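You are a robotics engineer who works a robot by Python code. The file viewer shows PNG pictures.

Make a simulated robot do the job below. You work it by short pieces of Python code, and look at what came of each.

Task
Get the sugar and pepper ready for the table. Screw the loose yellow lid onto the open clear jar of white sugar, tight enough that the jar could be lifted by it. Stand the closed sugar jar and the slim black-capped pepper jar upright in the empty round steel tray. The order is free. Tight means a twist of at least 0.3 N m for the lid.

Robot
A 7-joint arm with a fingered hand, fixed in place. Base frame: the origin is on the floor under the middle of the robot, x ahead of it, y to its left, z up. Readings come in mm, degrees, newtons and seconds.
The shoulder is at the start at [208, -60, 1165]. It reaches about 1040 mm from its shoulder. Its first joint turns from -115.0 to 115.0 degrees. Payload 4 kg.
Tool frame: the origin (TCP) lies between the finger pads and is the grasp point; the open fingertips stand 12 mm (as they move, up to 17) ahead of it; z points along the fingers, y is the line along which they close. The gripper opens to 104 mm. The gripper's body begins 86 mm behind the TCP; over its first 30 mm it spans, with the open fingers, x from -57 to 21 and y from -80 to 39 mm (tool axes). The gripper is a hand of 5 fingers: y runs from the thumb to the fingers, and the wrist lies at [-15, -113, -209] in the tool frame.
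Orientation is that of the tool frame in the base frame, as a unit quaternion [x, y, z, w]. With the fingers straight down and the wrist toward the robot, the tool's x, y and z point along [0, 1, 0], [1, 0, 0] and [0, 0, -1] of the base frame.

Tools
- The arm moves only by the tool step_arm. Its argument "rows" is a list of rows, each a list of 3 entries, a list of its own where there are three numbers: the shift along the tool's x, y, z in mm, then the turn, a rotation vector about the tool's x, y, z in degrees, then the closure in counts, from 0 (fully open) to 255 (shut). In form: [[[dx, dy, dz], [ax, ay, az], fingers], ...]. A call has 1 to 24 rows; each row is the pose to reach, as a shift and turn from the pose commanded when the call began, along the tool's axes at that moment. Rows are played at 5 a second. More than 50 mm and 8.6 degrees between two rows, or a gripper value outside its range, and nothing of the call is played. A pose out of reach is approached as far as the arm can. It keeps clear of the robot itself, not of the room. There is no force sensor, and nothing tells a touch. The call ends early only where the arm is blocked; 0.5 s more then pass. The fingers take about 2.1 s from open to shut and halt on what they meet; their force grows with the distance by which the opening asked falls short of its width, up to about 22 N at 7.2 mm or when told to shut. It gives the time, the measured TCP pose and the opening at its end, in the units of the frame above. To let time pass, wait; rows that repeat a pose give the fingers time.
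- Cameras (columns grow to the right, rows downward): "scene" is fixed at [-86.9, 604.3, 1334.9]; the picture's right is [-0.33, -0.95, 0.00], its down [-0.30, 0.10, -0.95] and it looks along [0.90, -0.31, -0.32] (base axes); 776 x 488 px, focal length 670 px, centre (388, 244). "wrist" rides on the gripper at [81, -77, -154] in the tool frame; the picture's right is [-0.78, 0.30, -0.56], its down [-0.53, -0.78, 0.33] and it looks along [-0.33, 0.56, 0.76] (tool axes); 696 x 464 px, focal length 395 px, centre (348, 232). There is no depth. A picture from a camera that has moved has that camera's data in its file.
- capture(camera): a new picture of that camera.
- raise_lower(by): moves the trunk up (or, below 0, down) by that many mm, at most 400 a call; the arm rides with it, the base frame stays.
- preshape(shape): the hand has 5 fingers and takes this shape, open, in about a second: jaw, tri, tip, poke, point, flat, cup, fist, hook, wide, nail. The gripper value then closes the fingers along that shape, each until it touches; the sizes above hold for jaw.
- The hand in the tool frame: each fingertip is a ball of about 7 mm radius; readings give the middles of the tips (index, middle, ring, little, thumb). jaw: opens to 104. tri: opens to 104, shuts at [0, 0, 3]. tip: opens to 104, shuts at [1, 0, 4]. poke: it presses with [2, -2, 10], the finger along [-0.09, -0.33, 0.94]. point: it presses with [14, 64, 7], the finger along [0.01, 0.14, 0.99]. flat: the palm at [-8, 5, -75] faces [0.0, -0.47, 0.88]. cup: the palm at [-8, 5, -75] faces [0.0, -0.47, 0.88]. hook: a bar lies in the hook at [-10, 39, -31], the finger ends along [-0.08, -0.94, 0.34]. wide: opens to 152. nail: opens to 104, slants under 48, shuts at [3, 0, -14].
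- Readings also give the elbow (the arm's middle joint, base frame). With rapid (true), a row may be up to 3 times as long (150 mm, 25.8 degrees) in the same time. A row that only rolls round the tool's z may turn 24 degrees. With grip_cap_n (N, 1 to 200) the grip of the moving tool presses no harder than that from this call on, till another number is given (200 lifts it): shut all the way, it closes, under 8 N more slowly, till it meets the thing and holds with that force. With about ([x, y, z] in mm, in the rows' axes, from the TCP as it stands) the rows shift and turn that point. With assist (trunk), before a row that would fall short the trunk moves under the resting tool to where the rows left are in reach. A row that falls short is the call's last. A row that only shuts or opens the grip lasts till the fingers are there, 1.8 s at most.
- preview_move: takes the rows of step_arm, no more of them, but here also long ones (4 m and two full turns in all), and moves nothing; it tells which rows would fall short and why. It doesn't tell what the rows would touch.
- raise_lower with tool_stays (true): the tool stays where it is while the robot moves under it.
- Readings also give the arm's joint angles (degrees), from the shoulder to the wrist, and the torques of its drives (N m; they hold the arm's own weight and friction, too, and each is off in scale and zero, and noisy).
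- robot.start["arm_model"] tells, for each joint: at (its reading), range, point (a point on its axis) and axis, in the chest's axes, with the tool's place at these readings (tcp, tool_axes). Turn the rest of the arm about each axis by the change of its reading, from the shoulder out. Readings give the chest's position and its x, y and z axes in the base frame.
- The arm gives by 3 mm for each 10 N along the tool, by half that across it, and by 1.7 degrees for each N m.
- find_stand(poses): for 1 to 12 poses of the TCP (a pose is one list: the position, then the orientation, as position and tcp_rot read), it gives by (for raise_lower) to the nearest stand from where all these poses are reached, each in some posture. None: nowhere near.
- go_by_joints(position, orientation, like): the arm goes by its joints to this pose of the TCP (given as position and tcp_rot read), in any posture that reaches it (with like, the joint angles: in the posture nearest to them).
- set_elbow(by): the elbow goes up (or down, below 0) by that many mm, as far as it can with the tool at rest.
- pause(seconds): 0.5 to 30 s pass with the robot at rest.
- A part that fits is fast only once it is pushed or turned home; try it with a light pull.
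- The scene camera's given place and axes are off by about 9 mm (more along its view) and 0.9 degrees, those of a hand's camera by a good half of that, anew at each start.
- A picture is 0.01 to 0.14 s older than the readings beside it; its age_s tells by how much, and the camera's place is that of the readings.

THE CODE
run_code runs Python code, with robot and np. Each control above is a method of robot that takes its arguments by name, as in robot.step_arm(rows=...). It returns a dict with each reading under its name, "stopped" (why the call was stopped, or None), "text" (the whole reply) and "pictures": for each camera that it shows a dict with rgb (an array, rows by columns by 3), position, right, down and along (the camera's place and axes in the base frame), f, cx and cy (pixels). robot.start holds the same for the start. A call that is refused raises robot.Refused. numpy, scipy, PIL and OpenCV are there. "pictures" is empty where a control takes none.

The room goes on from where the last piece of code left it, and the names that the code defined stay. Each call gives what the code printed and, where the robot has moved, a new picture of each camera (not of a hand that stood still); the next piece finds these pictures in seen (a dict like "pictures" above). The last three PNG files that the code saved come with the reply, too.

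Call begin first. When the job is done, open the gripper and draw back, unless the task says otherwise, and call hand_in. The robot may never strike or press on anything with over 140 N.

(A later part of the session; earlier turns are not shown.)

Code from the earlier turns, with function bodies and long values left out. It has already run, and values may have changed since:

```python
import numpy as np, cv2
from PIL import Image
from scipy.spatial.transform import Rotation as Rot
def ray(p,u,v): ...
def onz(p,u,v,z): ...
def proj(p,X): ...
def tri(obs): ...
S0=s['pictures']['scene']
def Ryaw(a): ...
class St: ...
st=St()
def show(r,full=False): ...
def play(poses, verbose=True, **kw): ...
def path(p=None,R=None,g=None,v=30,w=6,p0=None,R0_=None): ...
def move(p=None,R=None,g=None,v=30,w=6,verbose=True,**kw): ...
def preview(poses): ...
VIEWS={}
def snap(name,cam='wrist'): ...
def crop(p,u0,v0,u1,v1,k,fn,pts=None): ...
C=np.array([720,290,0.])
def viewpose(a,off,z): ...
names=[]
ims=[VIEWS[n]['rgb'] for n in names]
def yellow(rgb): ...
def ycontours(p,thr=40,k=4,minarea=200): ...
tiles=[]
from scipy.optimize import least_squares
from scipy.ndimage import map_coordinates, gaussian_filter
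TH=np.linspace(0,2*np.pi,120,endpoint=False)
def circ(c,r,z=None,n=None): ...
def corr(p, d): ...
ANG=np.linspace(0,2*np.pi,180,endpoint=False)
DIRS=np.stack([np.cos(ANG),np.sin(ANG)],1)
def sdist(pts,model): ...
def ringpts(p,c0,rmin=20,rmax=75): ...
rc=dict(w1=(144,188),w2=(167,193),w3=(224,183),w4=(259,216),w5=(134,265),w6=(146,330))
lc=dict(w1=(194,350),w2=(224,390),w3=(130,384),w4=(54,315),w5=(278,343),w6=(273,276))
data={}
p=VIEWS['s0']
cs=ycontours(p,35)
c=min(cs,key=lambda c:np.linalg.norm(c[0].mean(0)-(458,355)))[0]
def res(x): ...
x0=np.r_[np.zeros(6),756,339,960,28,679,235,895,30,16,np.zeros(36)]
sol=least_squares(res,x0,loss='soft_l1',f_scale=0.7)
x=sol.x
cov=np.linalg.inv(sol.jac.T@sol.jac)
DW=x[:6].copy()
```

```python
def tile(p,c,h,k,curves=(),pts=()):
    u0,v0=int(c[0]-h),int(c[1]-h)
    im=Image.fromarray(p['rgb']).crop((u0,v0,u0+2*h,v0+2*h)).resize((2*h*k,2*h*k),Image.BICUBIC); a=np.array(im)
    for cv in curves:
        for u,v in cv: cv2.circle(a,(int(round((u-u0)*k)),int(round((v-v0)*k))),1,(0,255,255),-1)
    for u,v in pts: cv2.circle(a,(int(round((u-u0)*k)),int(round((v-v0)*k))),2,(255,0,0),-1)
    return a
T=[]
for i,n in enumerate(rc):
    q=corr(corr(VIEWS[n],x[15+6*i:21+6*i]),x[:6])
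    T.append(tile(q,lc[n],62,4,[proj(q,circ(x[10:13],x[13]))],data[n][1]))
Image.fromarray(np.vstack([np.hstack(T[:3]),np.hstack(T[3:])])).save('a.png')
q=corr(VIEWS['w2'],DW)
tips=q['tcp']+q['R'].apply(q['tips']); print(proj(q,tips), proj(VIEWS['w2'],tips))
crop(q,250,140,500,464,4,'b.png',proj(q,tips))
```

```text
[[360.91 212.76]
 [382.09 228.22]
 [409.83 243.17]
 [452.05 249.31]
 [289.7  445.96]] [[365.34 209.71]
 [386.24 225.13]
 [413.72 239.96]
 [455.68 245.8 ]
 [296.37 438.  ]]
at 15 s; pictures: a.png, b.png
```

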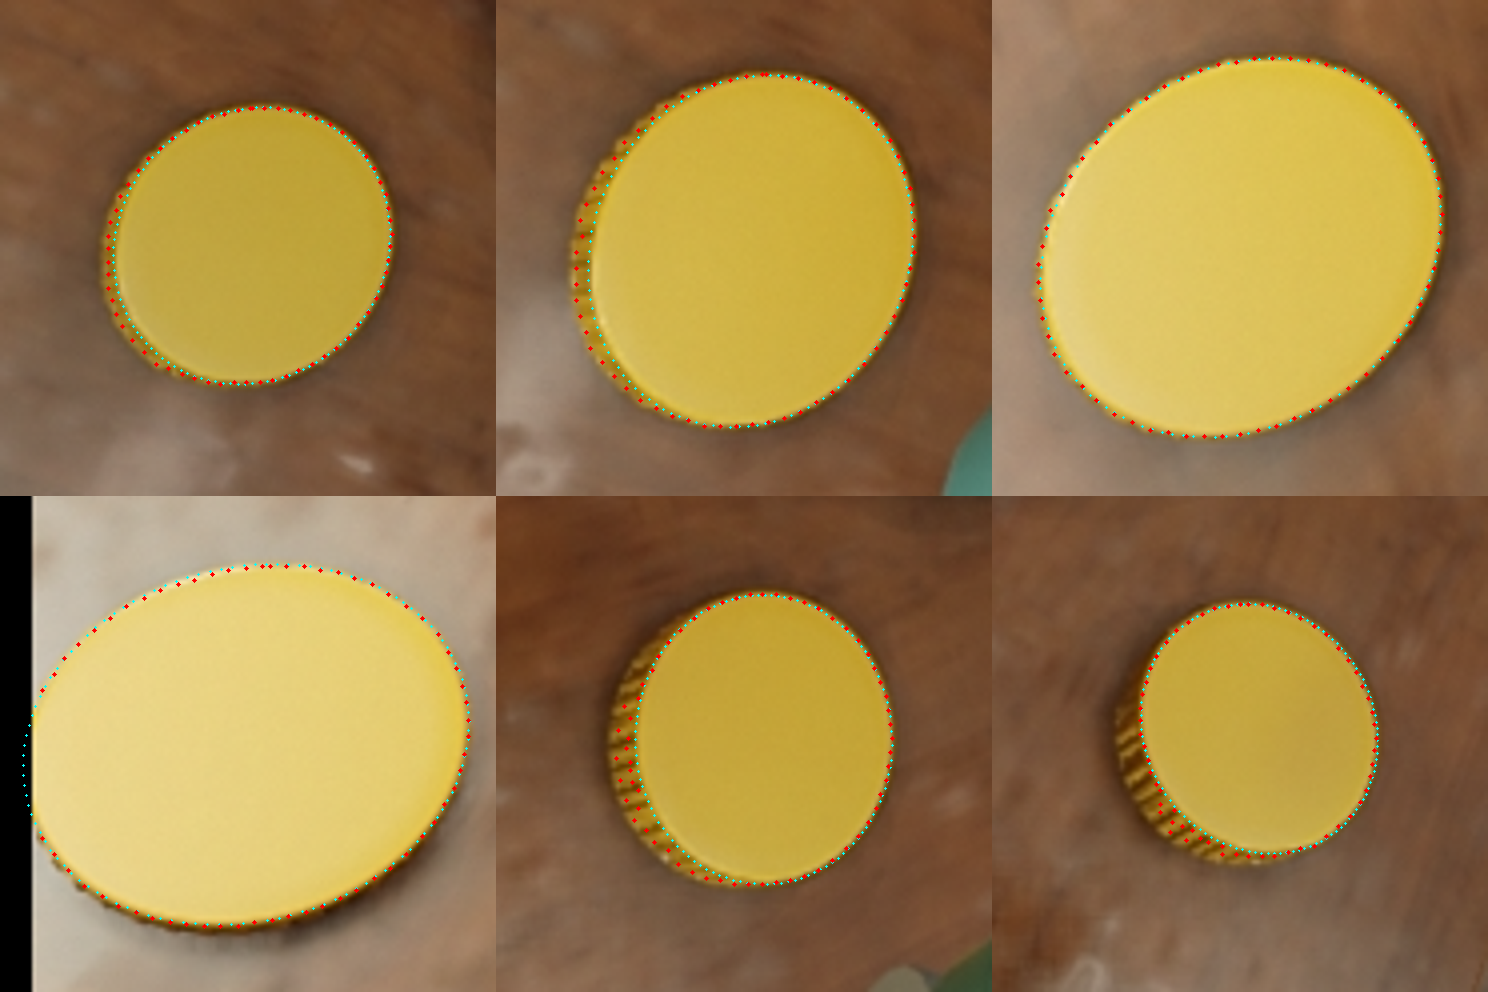

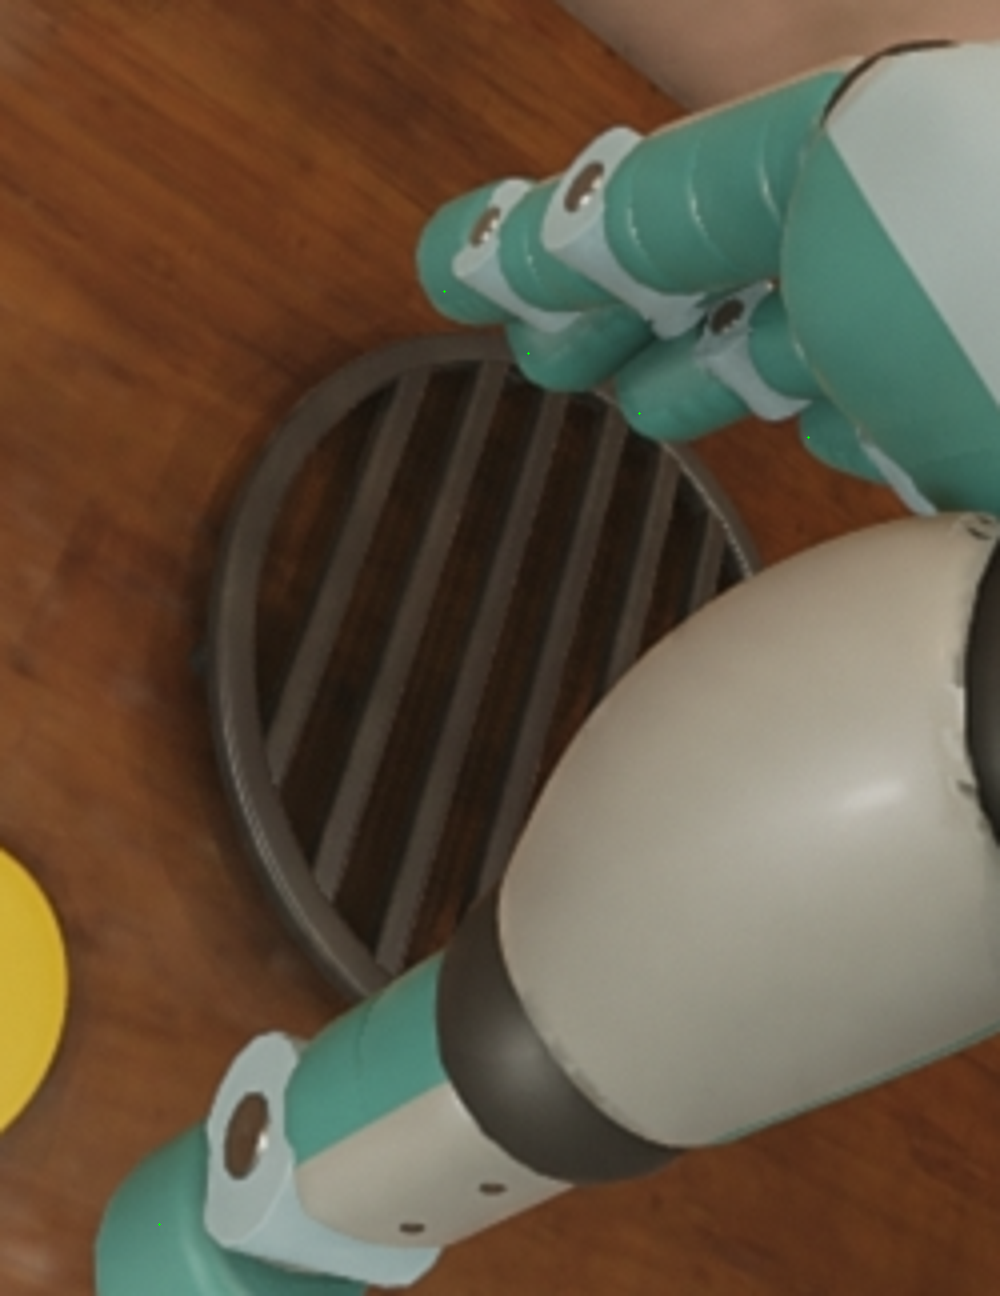

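```python
q=VIEWS['w2']; Rw=q['R']
CAMP=Rw.inv().apply(q['position']-q['tcp']); CAMM=Rw.inv().as_matrix()@np.stack([q['right'],q['down'],q['along']],1)
print(CAMP,CAMM.T)
def look(X,R,uv,dist):
    d=np.array([(uv[0]-348)/395.2,(uv[1]-232)/395.2,1]); d/=np.linalg.norm(d)
    return np.array(X,float)-R.apply(CAMP+CAMM@d*dist)
X=[700,295,950]
cands=[('w7',Ryaw(-45)*Rot.from_euler('x',25,degrees=True)),('w8',Ryaw(-20)*Rot.from_euler('y',25,degrees=True)),('w9',Ryaw(0)*Rot.from_euler('y',-30,degrees=True)),('w10',Ryaw(10)*Rot.from_euler('x',-35,degrees=True))]
for nm,R_ in cands:
    p_=look(X,R_,(190,230),330); print(nm,p_,R_.apply([0,0,1]), 'cam',p_+R_.apply(CAMP),'wrist',p_+R_.apply([-15,-113,-209]))
```

```text
[  80.3  -75.4 -154.7] [[-0.78  0.3  -0.56]
 [-0.53 -0.78  0.33]
 [-0.34  0.55  0.76]]
w7 [ 654.26  237.07 1107.81] [-0.3   0.3  -0.91] cam [ 708.95  295.94 1279.88] wrist [ 633.69  236.42 1344.98]
w8 [ 600.74  194.46 1051.94] [ 0.14  0.4  -0.91] cam [ 532.42  227.2  1226.08] wrist [ 459.7   137.33 1235.02]
w9 [ 641.12  304.85 1113.67] [ 0.   -0.5  -0.87] cam [ 565.72  451.74 1207.49] wrist [ 528.12  396.36 1302.17]
w10 [ 582.38  199.82 1036.37] [ 0.56  0.1  -0.82] cam [ 420.23  252.77 1119.84] wrist [ 375.77  148.16 1142.76]
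at 15 s; pictures: none, as the robot has not moved
```

```python
names=[]
for nm,R_ in cands[:3]:
    p_=look(X,R_,(190,230),330); p_[2]=max(p_[2],1070)
    t=preview(path(p_,R_,w=8)[-24:])['text']; print(nm,t.split('\n')[0])
    if not t.startswith('every'): continue
    r=move(p_,R_,w=7)
    snap(nm); snap(nm+'s','scene'); names.append(nm)
ims=[VIEWS[n]['rgb'] for n in names]
while len(ims)<4: ims.append(np.zeros_like(ims[0]))
Image.fromarray(np.vstack([np.hstack(ims[0:2]),np.hstack(ims[2:4])])).save('a.png')
```

```text
w7 every row is in reach
t 17.7 pos [654.2, 235.9, 1108.4] err [-0.06 -1.17  0.59] roterr [ 0.18 -0.06  0.16] w 103.8 stopped None
   q [-17.0, 23.1, 22.6, 105.8, -25.8, 53.9, 98.3] tau [0.3, -19.92, 1.52, -8.78, -0.01, -0.11, -0.15] elbow [396.7, 11.7, 1541.2]
w8 every row is in reach
t 21.7 pos [601.2, 193.5, 1071.4] err [ 0.46 -0.96  1.4 ] roterr [-0.16  0.24 -0.14] w 103.8 stopped None
   q [-92.0, 19.1, -60.2, 143.2, 16.6, -12.4, 50.2] tau [-0.06, -10.5, -2.82, -6.46, 0.05, -1.07, -0.16] elbow [238.4, 100.7, 1560.6]
w9 every row is in reach
t 24.9 pos [641.4, 304.9, 1113.5] err [ 0.28  0.05 -0.17] roterr [-0.08  0.12  0.14] w 103.8 stopped None
   q [-85.3, 36.0, -42.3, 100.5, -30.2, 49.6, 59.2] tau [0.24, -21.26, -5.4, -8.7, -0.54, 0.25, -0.1] elbow [259.1, 209.3, 1489.2]
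at 25 s; pictures: scene, wrist, a.png
```

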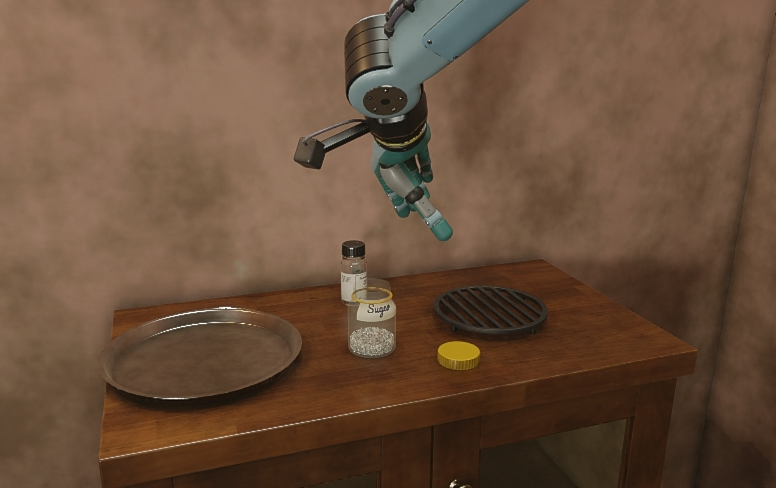

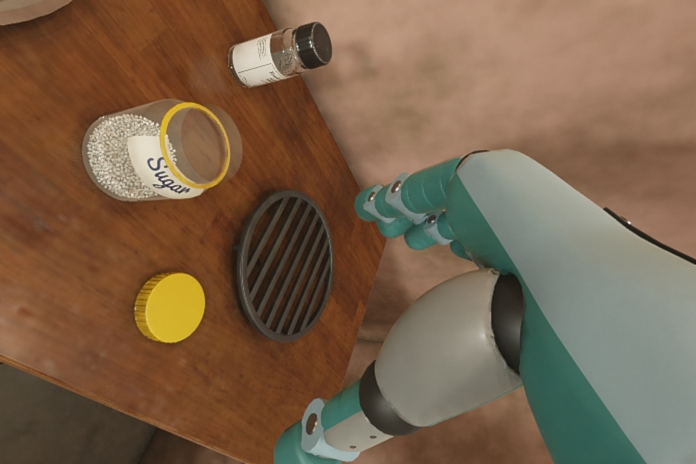

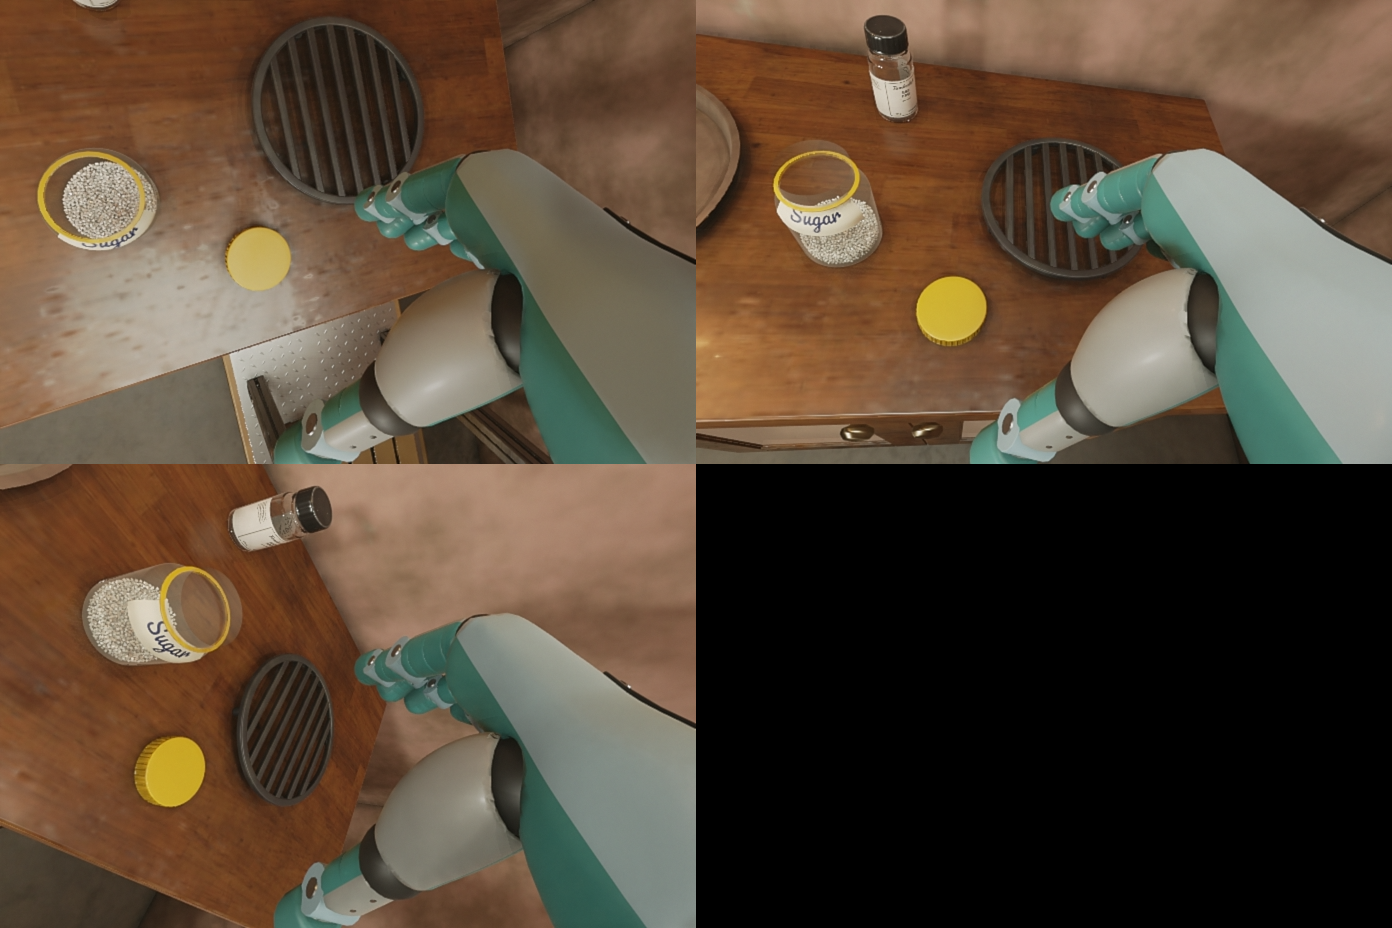

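```python
def ynorm(rgb):
    a=rgb.astype(float); a=np.stack([gaussian_filter(a[...,i],0.6) for i in range(3)],-1)
    return yellow(a)/(a[...,0]+20)
def lidpts(p,c0,rmin=12,rmax=70,n=72):
    y=ynorm(p['rgb']); out=[]
    for a in np.linspace(0,2*np.pi,n,endpoint=False):
        rr=np.arange(rmin,rmax,0.25); u=c0[0]+rr*np.cos(a); v=c0[1]+rr*np.sin(a)
        val=map_coordinates(y,[v-0.5,u-0.5],order=1,cval=np.nan)
        idx=np.where(val<0.10)[0]
        if len(idx)==0: continue
        i=idx[0]
        if i<12 or i+10>=len(rr) or np.isnan(val[i+10]): continue
        lv=(val[i-12]+val[i+8])/2
        j=i-12+np.argmax(val[i-12:i+10]<lv)
        out.append([u[j]-0.12*np.cos(a),v[j]-0.12*np.sin(a)])
    return np.array(out)
rc.update(w7=(91,197),w8=(121,181),w9=(194,145)); lc.update(w7=(258,259),w8=(255,311),w9=(170,307))
for n in rc:
    data[n]=(ringpts(VIEWS[n],rc[n]),lidpts(VIEWS[n],lc[n]))
p=VIEWS['s0']; 
def ringpts_e(p,c0,ax,by):
    y=gaussian_filter(yellow(p['rgb']),0.5); out=[]
    for a in np.linspace(0,2*np.pi,40,endpoint=False):
        rr=np.arange(0.55,1.45,0.02); u=c0[0]+rr*ax*np.cos(a); v=c0[1]+rr*by*np.sin(a)
        val=map_coordinates(y,[v-0.5,u-0.5],order=1); i=val.argmax()
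        if val[i]<20: continue
        w=np.clip(val-0.55*val[i],0,None); out.append([(w*u).sum()/w.sum(),(w*v).sum()/w.sum()])
    return np.array(out)
sdata=(ringpts_e(p,(372,295.5),19.5,7.3),lidpts(p,(459,355),8,35,48))
N=len(rc)
def res(x):
    out=[]
    def one(q,rp,lp):
        out.append(sdist(rp,proj(q,circ(x[6:9],x[9]))))
        out.append(sdist(lp,proj(q,np.vstack([circ(x[10:13],x[13]),circ(x[10:13],x[13],x[12]-x[14])]))))
    for i,n in enumerate(rc):
        q=corr(corr(VIEWS[n],x[21+6*i:27+6*i]),x[:6]); one(q,*data[n])
        out.append(x[21+6*i:24+6*i]/0.5*1.5); out.append(x[24+6*i:27+6*i]/0.12*1.5)
    one(corr(VIEWS['s0'],x[15:21]),*sdata)
    out.append(x[:3]/3); out.append(x[3:6]/0.35); out.append(x[15:18]/[6,6,12]); out.append(x[18:21]/0.6)
    return np.concatenate(out)
x0=np.r_[DW,x[6:14],15,np.zeros(6+6*N)]
sol=least_squares(res,x0,loss='soft_l1',f_scale=0.7)
x=sol.x; print('cam',x[:6],'ring',x[6:10],'lid',x[10:15],'scene',x[15:21],'rms',np.sqrt(np.mean(sol.fun**2))); print(x[21:].reshape(-1,6))
cov=np.linalg.inv(sol.jac.T@sol.jac); print(np.sqrt(np.diag(cov))[:21])
DW=x[:6].copy(); DS=x[15:21].copy(); XF=x.copy()
q=corr(corr(VIEWS['w9'],x[-6:]),DW); qs=corr(VIEWS['s0'],DS)
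T=[tile(q,lc['w9'],50,6,[proj(q,circ(x[10:13],x[13])),proj(q,circ(x[10:13],x[13],x[12]-x[14]))],data['w9'][1]),
   tile(qs,(459,355),30,10,[proj(qs,circ(x[10:13],x[13])),proj(qs,circ(x[10:13],x[13],x[12]-x[14]))],sdata[1])]
Image.fromarray(np.hstack(T)).save('a.png')
```

```text
cam [-2.13 -0.8   6.8  -0.32  0.41  0.26] ring [732.89 343.5  982.36  27.28] lid [660.26 241.25 914.34  29.04  14.57] scene [ 0.82 -8.92 -9.05  0.1   0.1   0.11] rms 0.4728554071529773
[[-0.08  0.09  0.05 -0.04 -0.02 -0.  ]
 [-0.09 -0.21  0.11  0.07 -0.01 -0.  ]
 [-0.06  0.03 -0.1  -0.02 -0.04  0.03]
 [ 0.54 -0.27 -0.14  0.04  0.06  0.05]
 [ 0.03 -0.14 -0.28  0.02  0.03 -0.  ]
 [-0.11 -0.04 -0.65  0.03 -0.12  0.  ]
 [ 0.09  0.33  0.31 -0.06  0.04 -0.03]
 [ 0.15  0.03  0.1  -0.01  0.19 -0.01]
 [-0.22  0.19  0.42 -0.03 -0.04 -0.01]]
[0.96 0.79 2.05 0.2  0.12 0.22 0.46 0.49 1.13 0.18 0.58 0.54 1.27 0.19 0.42 5.25 7.56 6.92 0.47 0.32 0.26]
at 25 s; pictures: a.png
```

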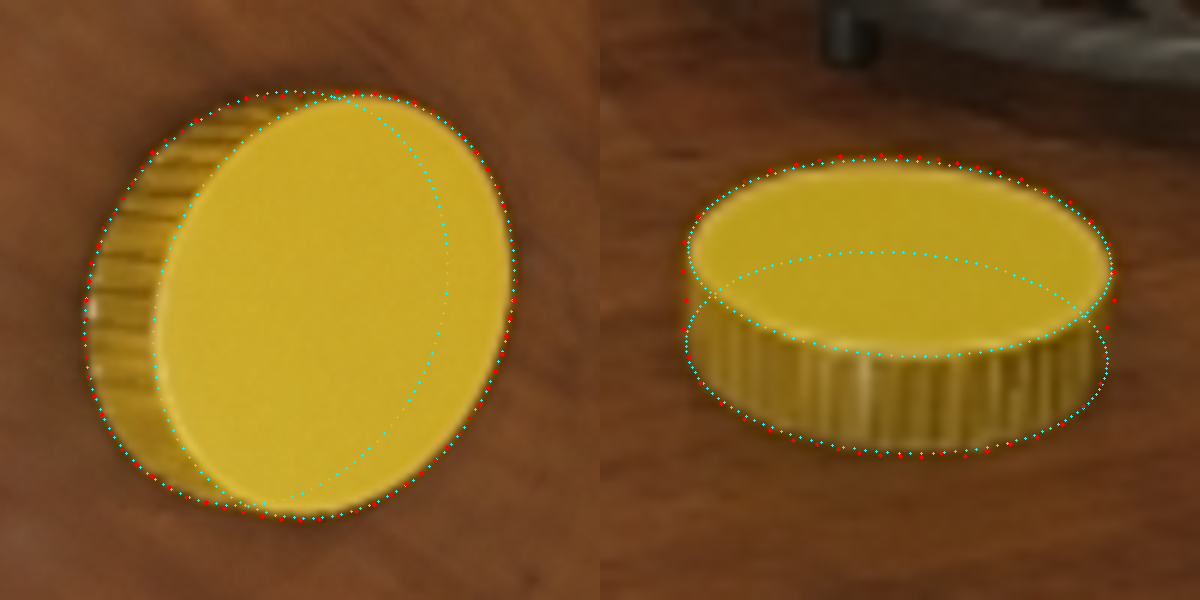

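```python
def V(n):
    if n=='s0' or n.endswith('s'): return corr(VIEWS[n],DS)
    if n in rc:
        i=list(rc).index(n); return corr(corr(VIEWS[n],XF[21+6*i:27+6*i]),DW)
    return corr(VIEWS[n],DW)
JAR=XF[6:8].copy(); LID=XF[10:12].copy(); ZT=900
T=[]
for n,c,h,k in [('w9',(162,148),90,4),('s0',(372,317),45,8),('w8',(130,203),72,5),('w3',(210,203),72,5)]:
    q=V(n); T.append(tile(q,c,h,k,[proj(q,circ(JAR,25.5,998))[::2],proj(q,circ(JAR,33.5,902))[::2]]))
Image.fromarray(np.vstack([np.hstack(T[:2]),np.hstack(T[2:])])).save('a.png')
obs=[(V('w1'),275,66),(V('w2'),318,45),(V('w8'),190,27),(V('w9'),321,44),(V('s0'),353.5,244)]
print(tri(obs))
T=[]
for n,c,h,k in [('w9',(280,55),60,6),('s0',(354,273),36,10),('w8',(195,68),60,6),('w2',(292,78),60,6)]:
    q=V(n); T.append(tile(q,c,h,k))
Image.fromarray(np.vstack([np.hstack(T[:2]),np.hstack(T[2:])])).save('b.png')
```

```text
(array([ 905.93,  318.38, 1000.33]), [array([ 0.5, -0.2]), array([0.1, 1.1]), array([-0.7, -0.1]), array([-0.2, -0.9]), array([0.3, 0. ])])
at 25 s; pictures: a.png, b.png
```

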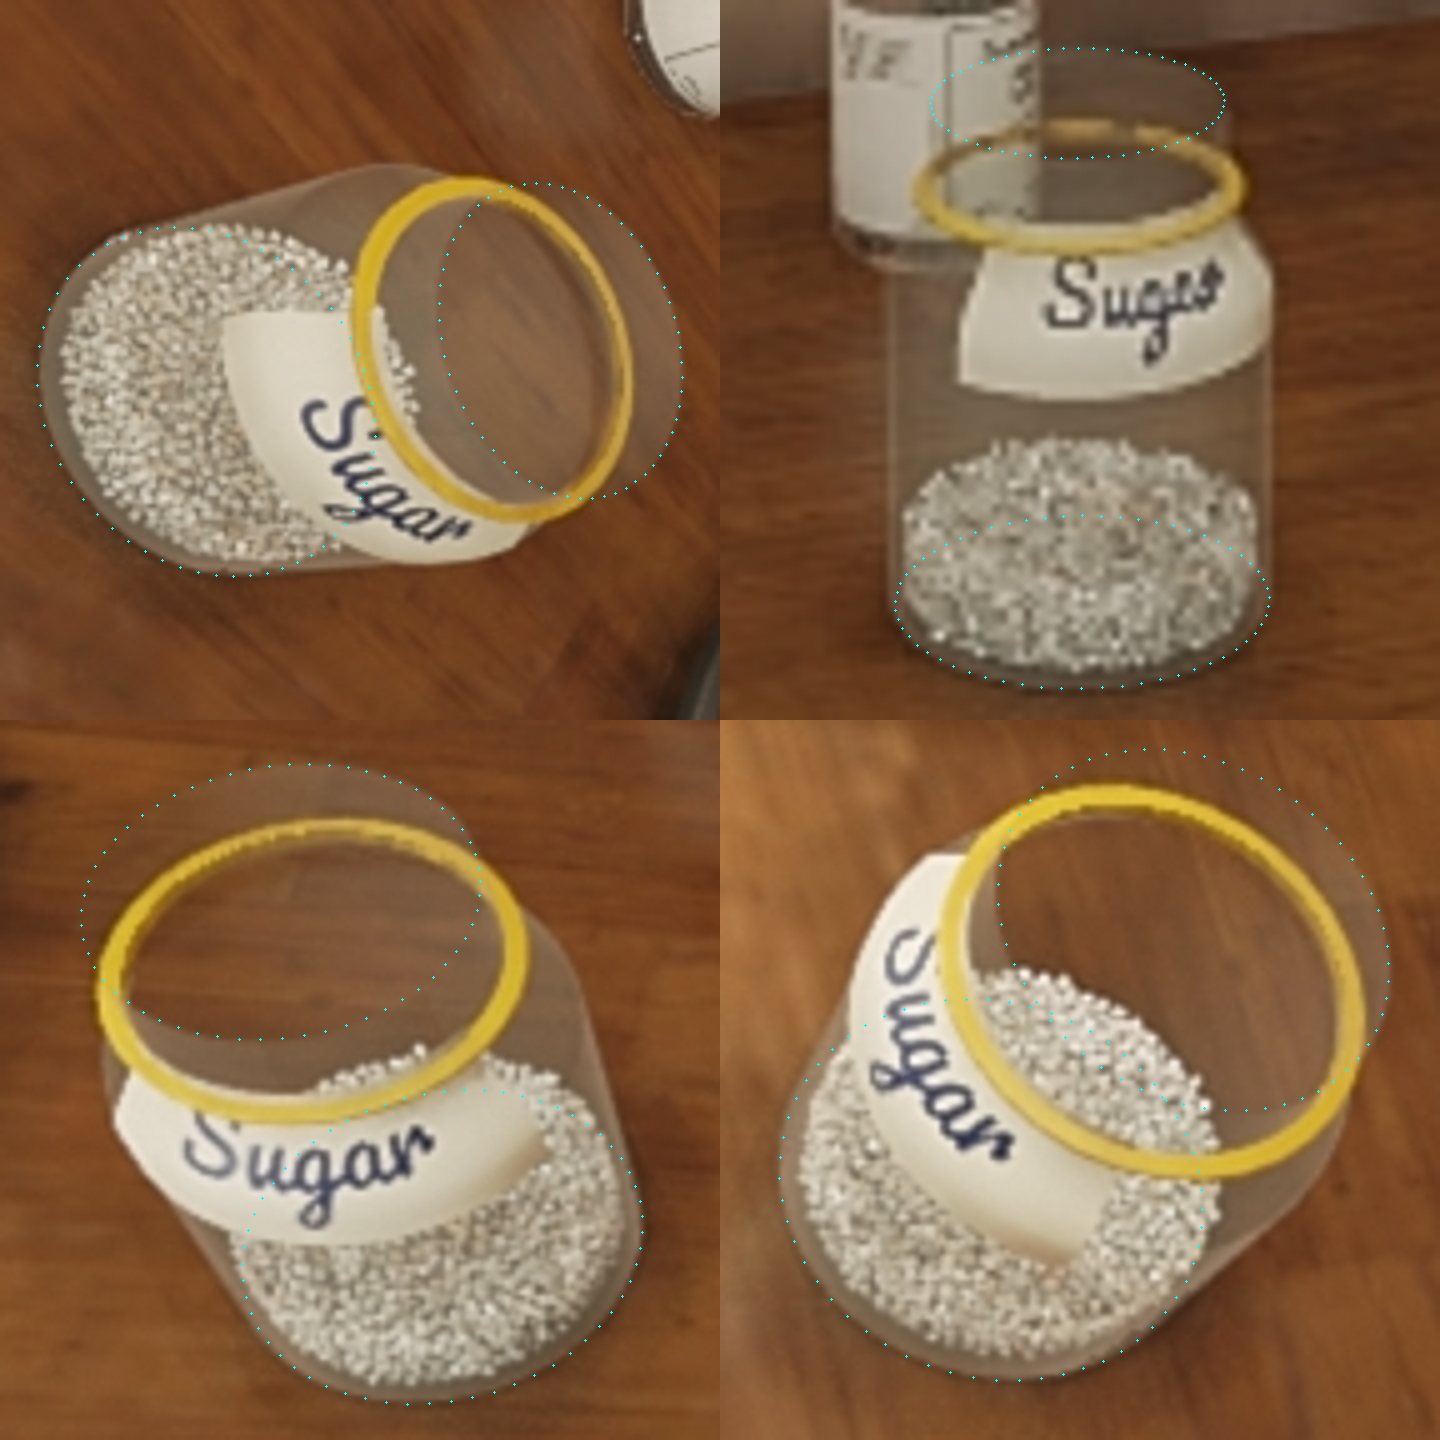

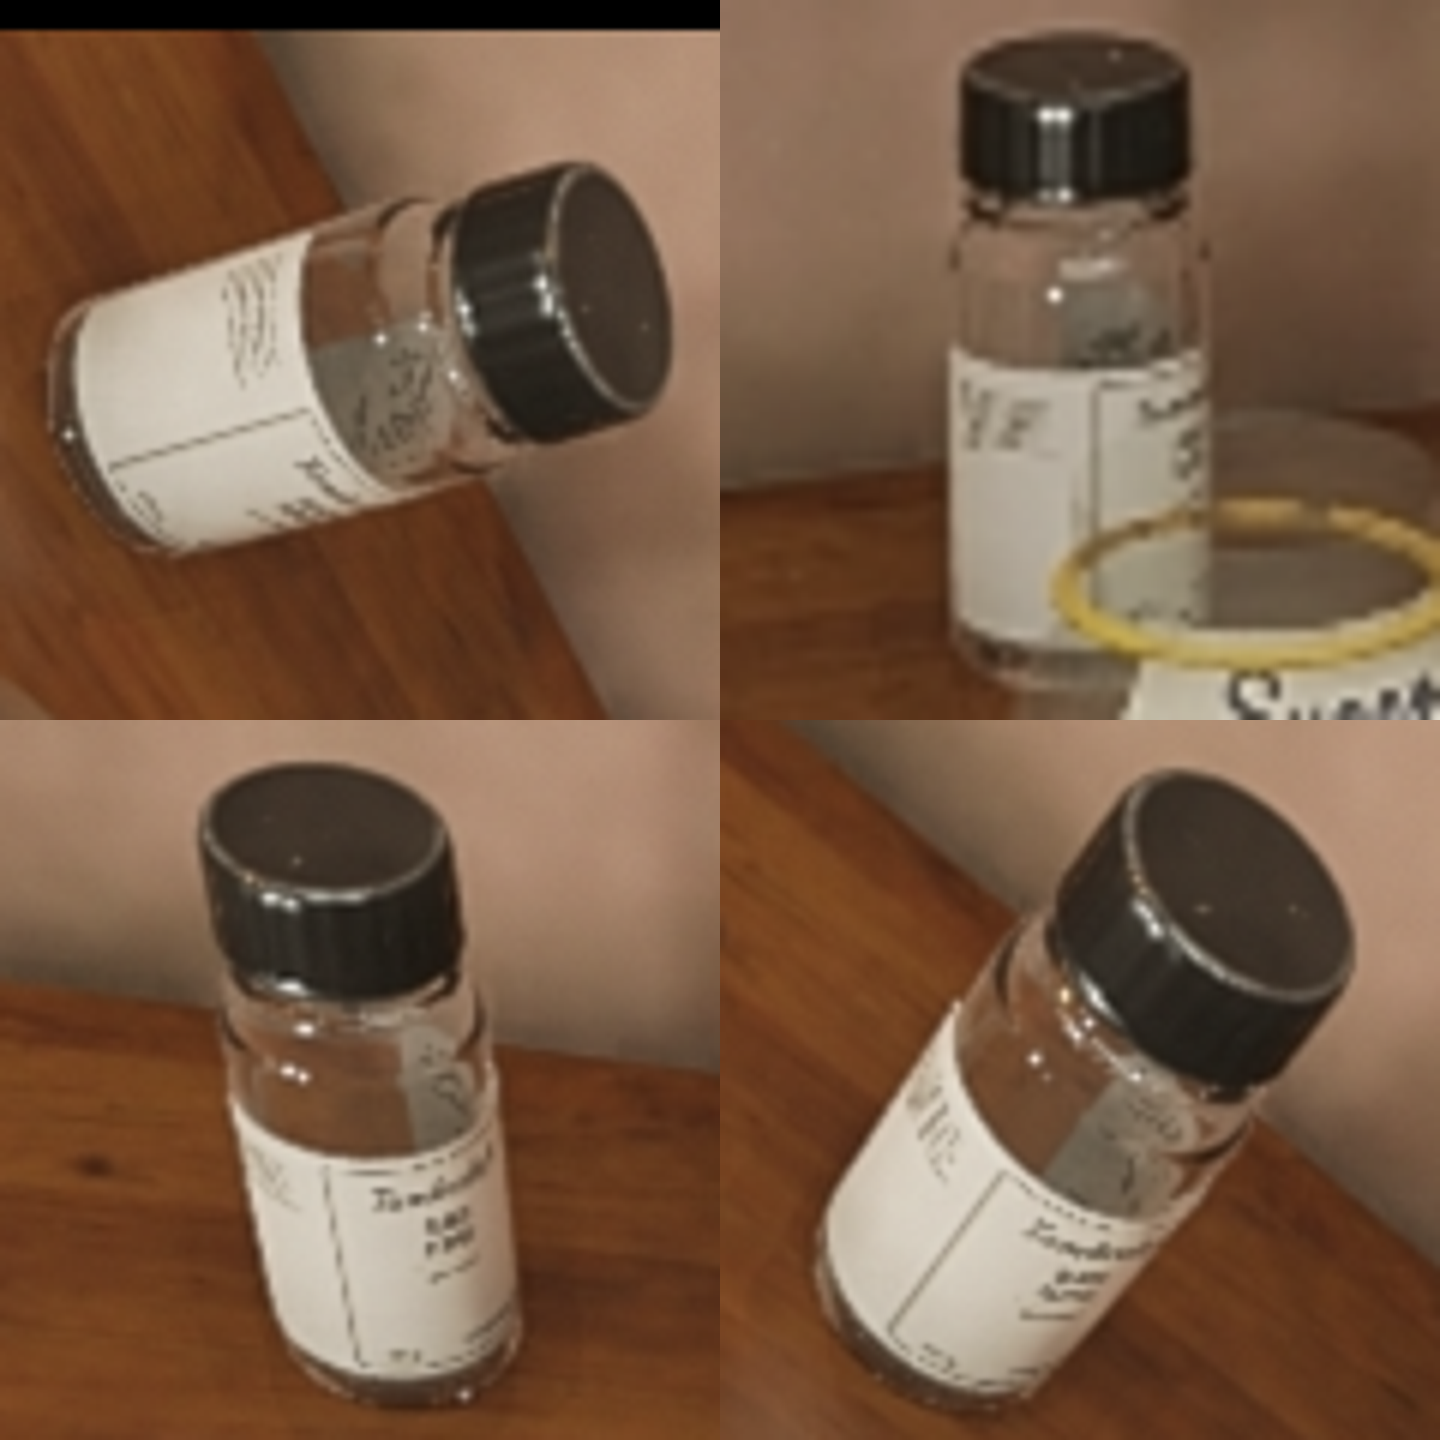

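```python
def fitcirc(obs,x0):
    def f(x): return np.concatenate([sdist(np.array(pts,float),proj(q,circ(x[:3],x[3]))) for q,pts in obs])
    so=least_squares(f,x0); return so.x,np.sqrt(np.mean(so.fun**2))
print('trivet',fitcirc([(V('w7'),[(251,110),(424,120),(330,16),(345,204)]),(V('w9'),[(236,275),(334,255),(285,190)]),(V('s0'),[(433.5,311),(548,314),(485,286)])],[760,138,920,80]))
print('tray',fitcirc([(V('w4'),[(239,55),(288,12),(426,160),(330,199),(375,52)]),(V('s0'),[(101,363),(302,343),(228,308),(175,399)]),(V('w3'),[(212,110),(299,45),(100,80)])],[770,576,925,140]))
PEP=np.array([905.9,318.4])
r=move([660,241,1090],Ryaw(-70),w=7)
r=robot.preshape(shape='tri'); st.last=r; show(r,True)
FK={}
for g in (0,40,70,90,110,130,160,200):
    r=play([(st.p,st.R,g)],verbose=False); FK[g]=np.array(r['fingertips']); print(g,r['gripper_width'],r['fingertips'])
r=play([(st.p,st.R,110)],verbose=False); print(r['gripper_width'],r['fingertips'])
```

```text
trivet (array([780.41, 129.9 , 912.07,  90.73]), np.float64(1.0870867308670054))
tray (array([771.66, 570.9 , 920.03, 132.48]), np.float64(1.2127416585938067))
t 27.7 pos [659.3, 241.2, 1090.9] err [-0.7  0.2  0.9] roterr [-0.11 -0.02 -0.08] w 103.8 stopped None
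   q [-81.9, 42.2, -53.9, 98.9, -3.5, 62.9, 105.4] tau [0.16, -21.64, -7.01, -7.61, -0.52, 0.29, -0.14] elbow [280.0, 234.9, 1464.2]
t 28.6 pos [659.3, 241.1, 1091.0] err [-0.7  0.1  1. ] roterr [-0.25  0.07 -0.19] w 102.2 stopped None
   q [-81.8, 42.2, -53.9, 98.9, -3.4, 63.0, 105.4] tau [0.44, -21.69, -6.76, -7.64, -0.72, 0.21, -0.26] elbow [280.0, 234.9, 1464.2]
   tips [[8.6, 58.0, 3.5], [-8.8, 58.6, 4.0], [-25.5, -6.7, -52.5], [-35.7, -9.0, -56.8], [0.2, -58.5, 2.7]]
0 102.2 [[8.6, 58.0, 3.5], [-8.8, 58.6, 4.0], [-24.7, -8.2, -53.4], [-36.2, -9.1, -61.1], [-0.7, -59.7, 1.6]]
40 89.0 [[8.8, 50.9, 4.7], [-9.4, 51.1, 4.3], [-25.4, -6.7, -54.8], [-37.9, -8.0, -62.7], [-0.8, -51.7, 3.1]]
70 76.7 [[8.6, 43.5, 4.4], [-9.6, 45.1, 4.3], [-25.4, -6.7, -54.8], [-37.9, -8.0, -62.7], [0.1, -46.8, 3.0]]
90 65.4 [[8.5, 40.7, 3.8], [-9.1, 40.5, 4.3], [-25.5, -7.8, -56.1], [-37.9, -8.0, -62.7], [1.0, -42.0, 3.6]]
110 58.1 [[9.4, 36.0, 4.1], [-9.2, 37.3, 4.3], [-25.5, -7.8, -56.1], [-37.9, -8.0, -62.7], [-0.1, -36.9, 3.2]]
130 51.3 [[8.7, 32.6, 4.4], [-8.2, 32.1, 4.1], [-25.5, -7.8, -56.1], [-36.6, -7.8, -61.4], [0.1, -33.3, 3.4]]
160 39.2 [[9.1, 25.8, 4.0], [-8.7, 26.0, 3.1], [-25.5, -7.8, -56.1], [-36.2, -9.0, -62.6], [-0.9, -26.1, 3.6]]
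200 20.4 [[9.6, 18.1, 3.8], [-9.5, 18.7, 3.8], [-25.5, -7.8, -56.1], [-36.0, -8.4, -62.2], [-0.2, -19.0, 2.7]]
60.0 [[9.1, 36.4, 4.5], [-9.2, 36.1, 4.2], [-25.5, -7.8, -56.1], [-36.2, -8.2, -60.8], [-0.3, -37.3, 4.5]]
at 39 s; pictures: scene, wrist
```

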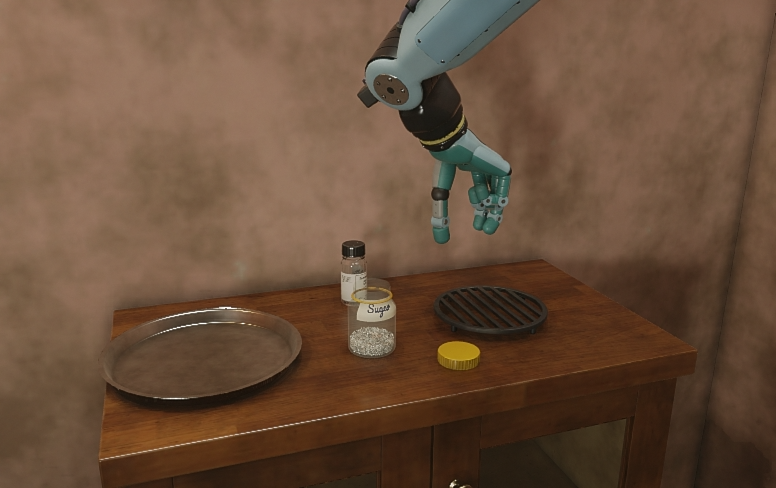

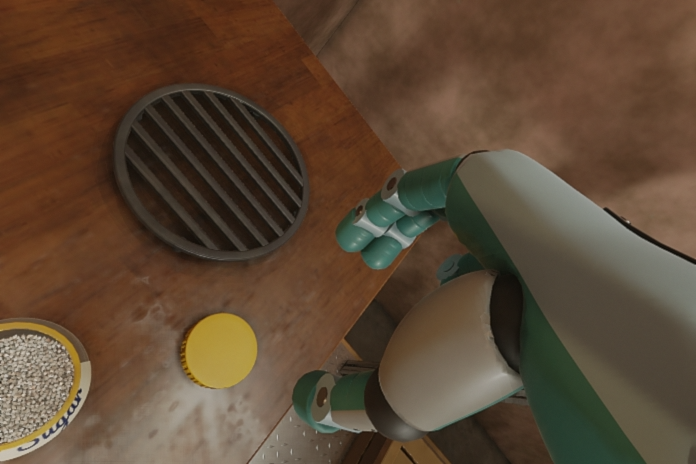

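```python
r=play([(st.p,st.R,45)],verbose=False)
r=move([LID[0],LID[1],940],v=20)
snap('l1'); q=V('l1'); snap('l1s','scene'); qs=V('l1s')
tips=q['tcp']+q['R'].apply(q['tips']); print(tips)
Image.fromarray(np.hstack([tile(q,(300,320),130,3,[proj(q,circ(LID,29,914.3))],proj(q,tips)),tile(qs,(459,325),65,6,[proj(qs,circ(LID,29,914.3))[::2]],proj(qs,tips))])).save('a.png')
```

```text
t 41.6 pos [660.2, 240.4, 940.4] err [-0.06 -0.85  0.4 ] roterr [-0.13  0.09 -0.19] w 88.4 stopped None
   q [-77.4, 55.1, -46.4, 102.0, 3.0, 49.0, 109.0] tau [0.33, -23.85, -7.61, -5.08, -0.43, 0.18, -0.11] elbow [314.0, 288.1, 1383.1]
[[ 684.99  195.75  936.96]
 [ 668.61  190.17  936.3 ]
 [ 633.66  239.23  996.55]
 [ 623.46  235.99 1001.27]
 [ 642.22  288.23  936.92]]
at 42 s; pictures: scene, wrist, a.png
```

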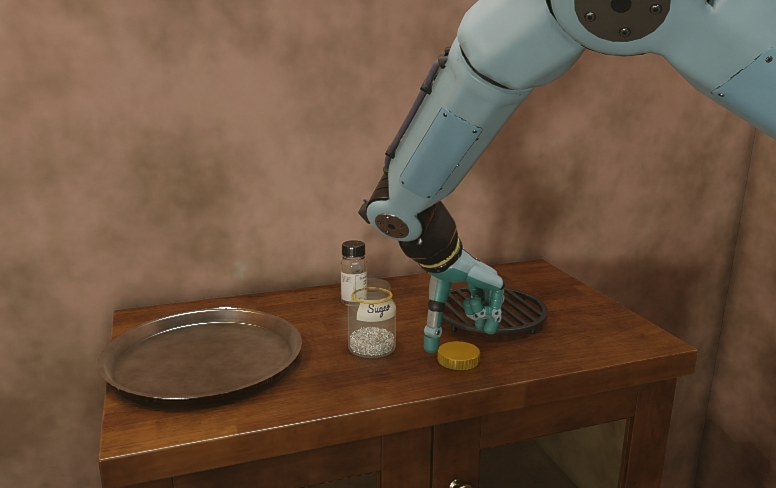

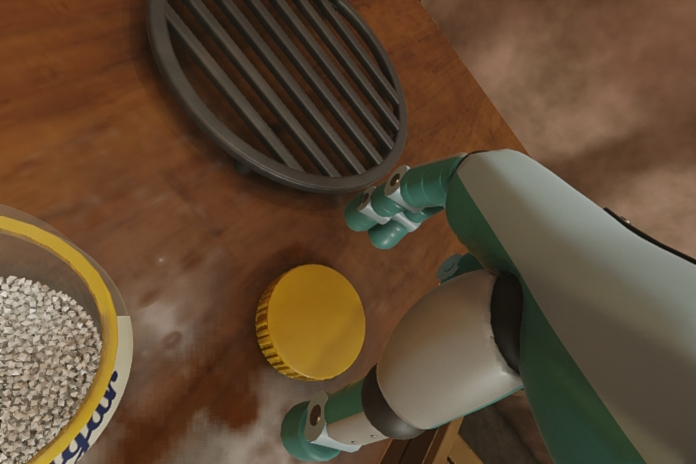

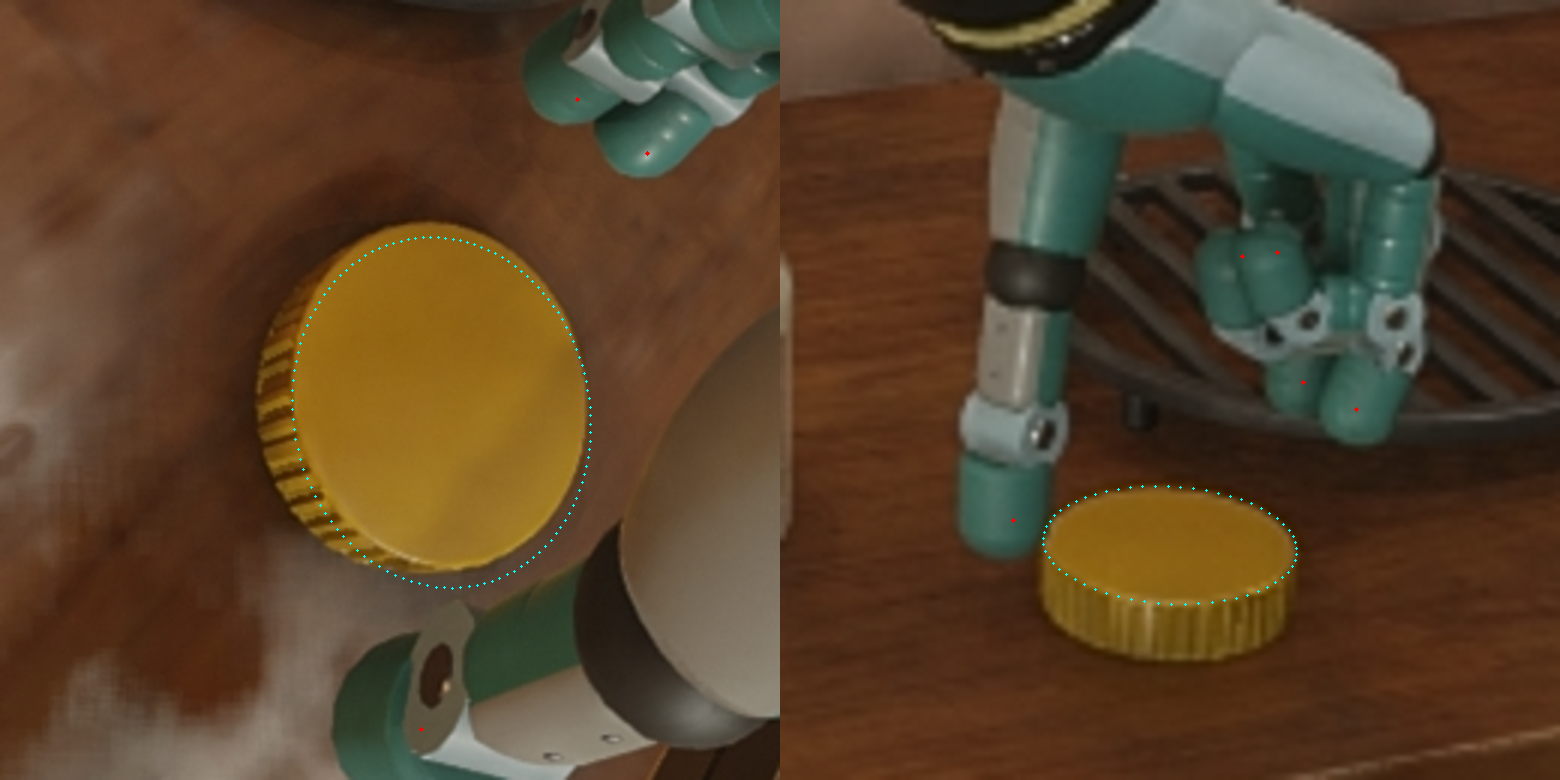

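```python
r=robot.pause(seconds=1); st.last=r; show(r,True)
snap('l2')
for n in ('l1','l2'):
    q=V(n); print(n,q['age_s'],q['position'],q['along'])
    lp=lidpts(q,(311,322),20,75)
    f=lambda y: sdist(lp,proj(q,np.vstack([circ(y[:3],29.04),circ(y[:3],29.04,y[2]-14.57)])))
    so=least_squares(f,[660,241,914],loss='soft_l1'); print(len(lp),so.x,np.sqrt(np.mean(so.fun**2)))
    f=lambda y: sdist(lp,proj(q,np.vstack([circ(y[:2],29.04,914.3),circ(y[:2],29.04,899.8)])))
    so=least_squares(f,[660,241],loss='soft_l1'); print(so.x,np.sqrt(np.mean(so.fun**2)))
for n in VIEWS:
    if n[-1]!='s' and n!='s0':
        q=VIEWS[n]; print(n,q['R'].inv().apply(q['position']-q['tcp']),(q['R'].inv().apply(q['along'])*100))
```

```text
t 42.6 pos [660.1, 240.5, 940.3] err [-0.16 -0.75  0.3 ] roterr [-0.13  0.09 -0.08] w 88.4 stopped None
   q [-77.4, 55.1, -46.4, 102.0, 3.0, 49.0, 109.0] tau [-0.54, -25.09, -7.54, -5.71, -0.54, 0.22, -0.09] elbow [314.0, 288.1, 1383.1]
   tips [[8.2, 50.4, 3.5], [-9.1, 50.1, 4.2], [-25.5, -7.8, -56.1], [-36.2, -8.2, -60.8], [-0.7, -51.1, 3.4]]
l1 0.027 [ 714.1   335.88 1089.31] [-0.13 -0.64 -0.76]
72 [661.44 238.4  912.5 ] 2.4315502115197605
[662.05 239.35] 2.6662724227630696
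l2 0.032 [ 714.01  335.98 1089.21] [-0.13 -0.64 -0.76]
72 [661.4  238.27 912.24] 2.584592900176172
[662.11 239.34] 2.8560910715378687
w1 [  81.   -76.4 -153.6] [-33.47  55.48  76.17]
w2 [  80.3  -75.4 -154.7] [-33.58  55.28  76.27]
w3 [  79.83  -76.79 -153.53] [-33.36  55.83  75.96]
w4 [  79.79  -77.99 -154.82] [-33.16  55.56  76.25]
w5 [  80.91  -75.62 -154.3 ] [-33.33  55.45  76.25]
w6 [  81.62  -76.28 -153.28] [-33.68  55.8   75.85]
w7 [  82.34  -76.81 -154.13] [-33.5   55.69  76.01]
w8 [  81.47  -76.92 -154.22] [-33.2   55.44  76.31]
w9 [  82.    -75.74 -155.47] [-33.61  55.25  76.28]
l1 [  82.9   -75.09 -155.31] [-33.21  55.67  76.14]
l2 [  83.05  -74.93 -155.31] [-33.31  55.6   76.15]
at 43 s; pictures: scene, wrist
```

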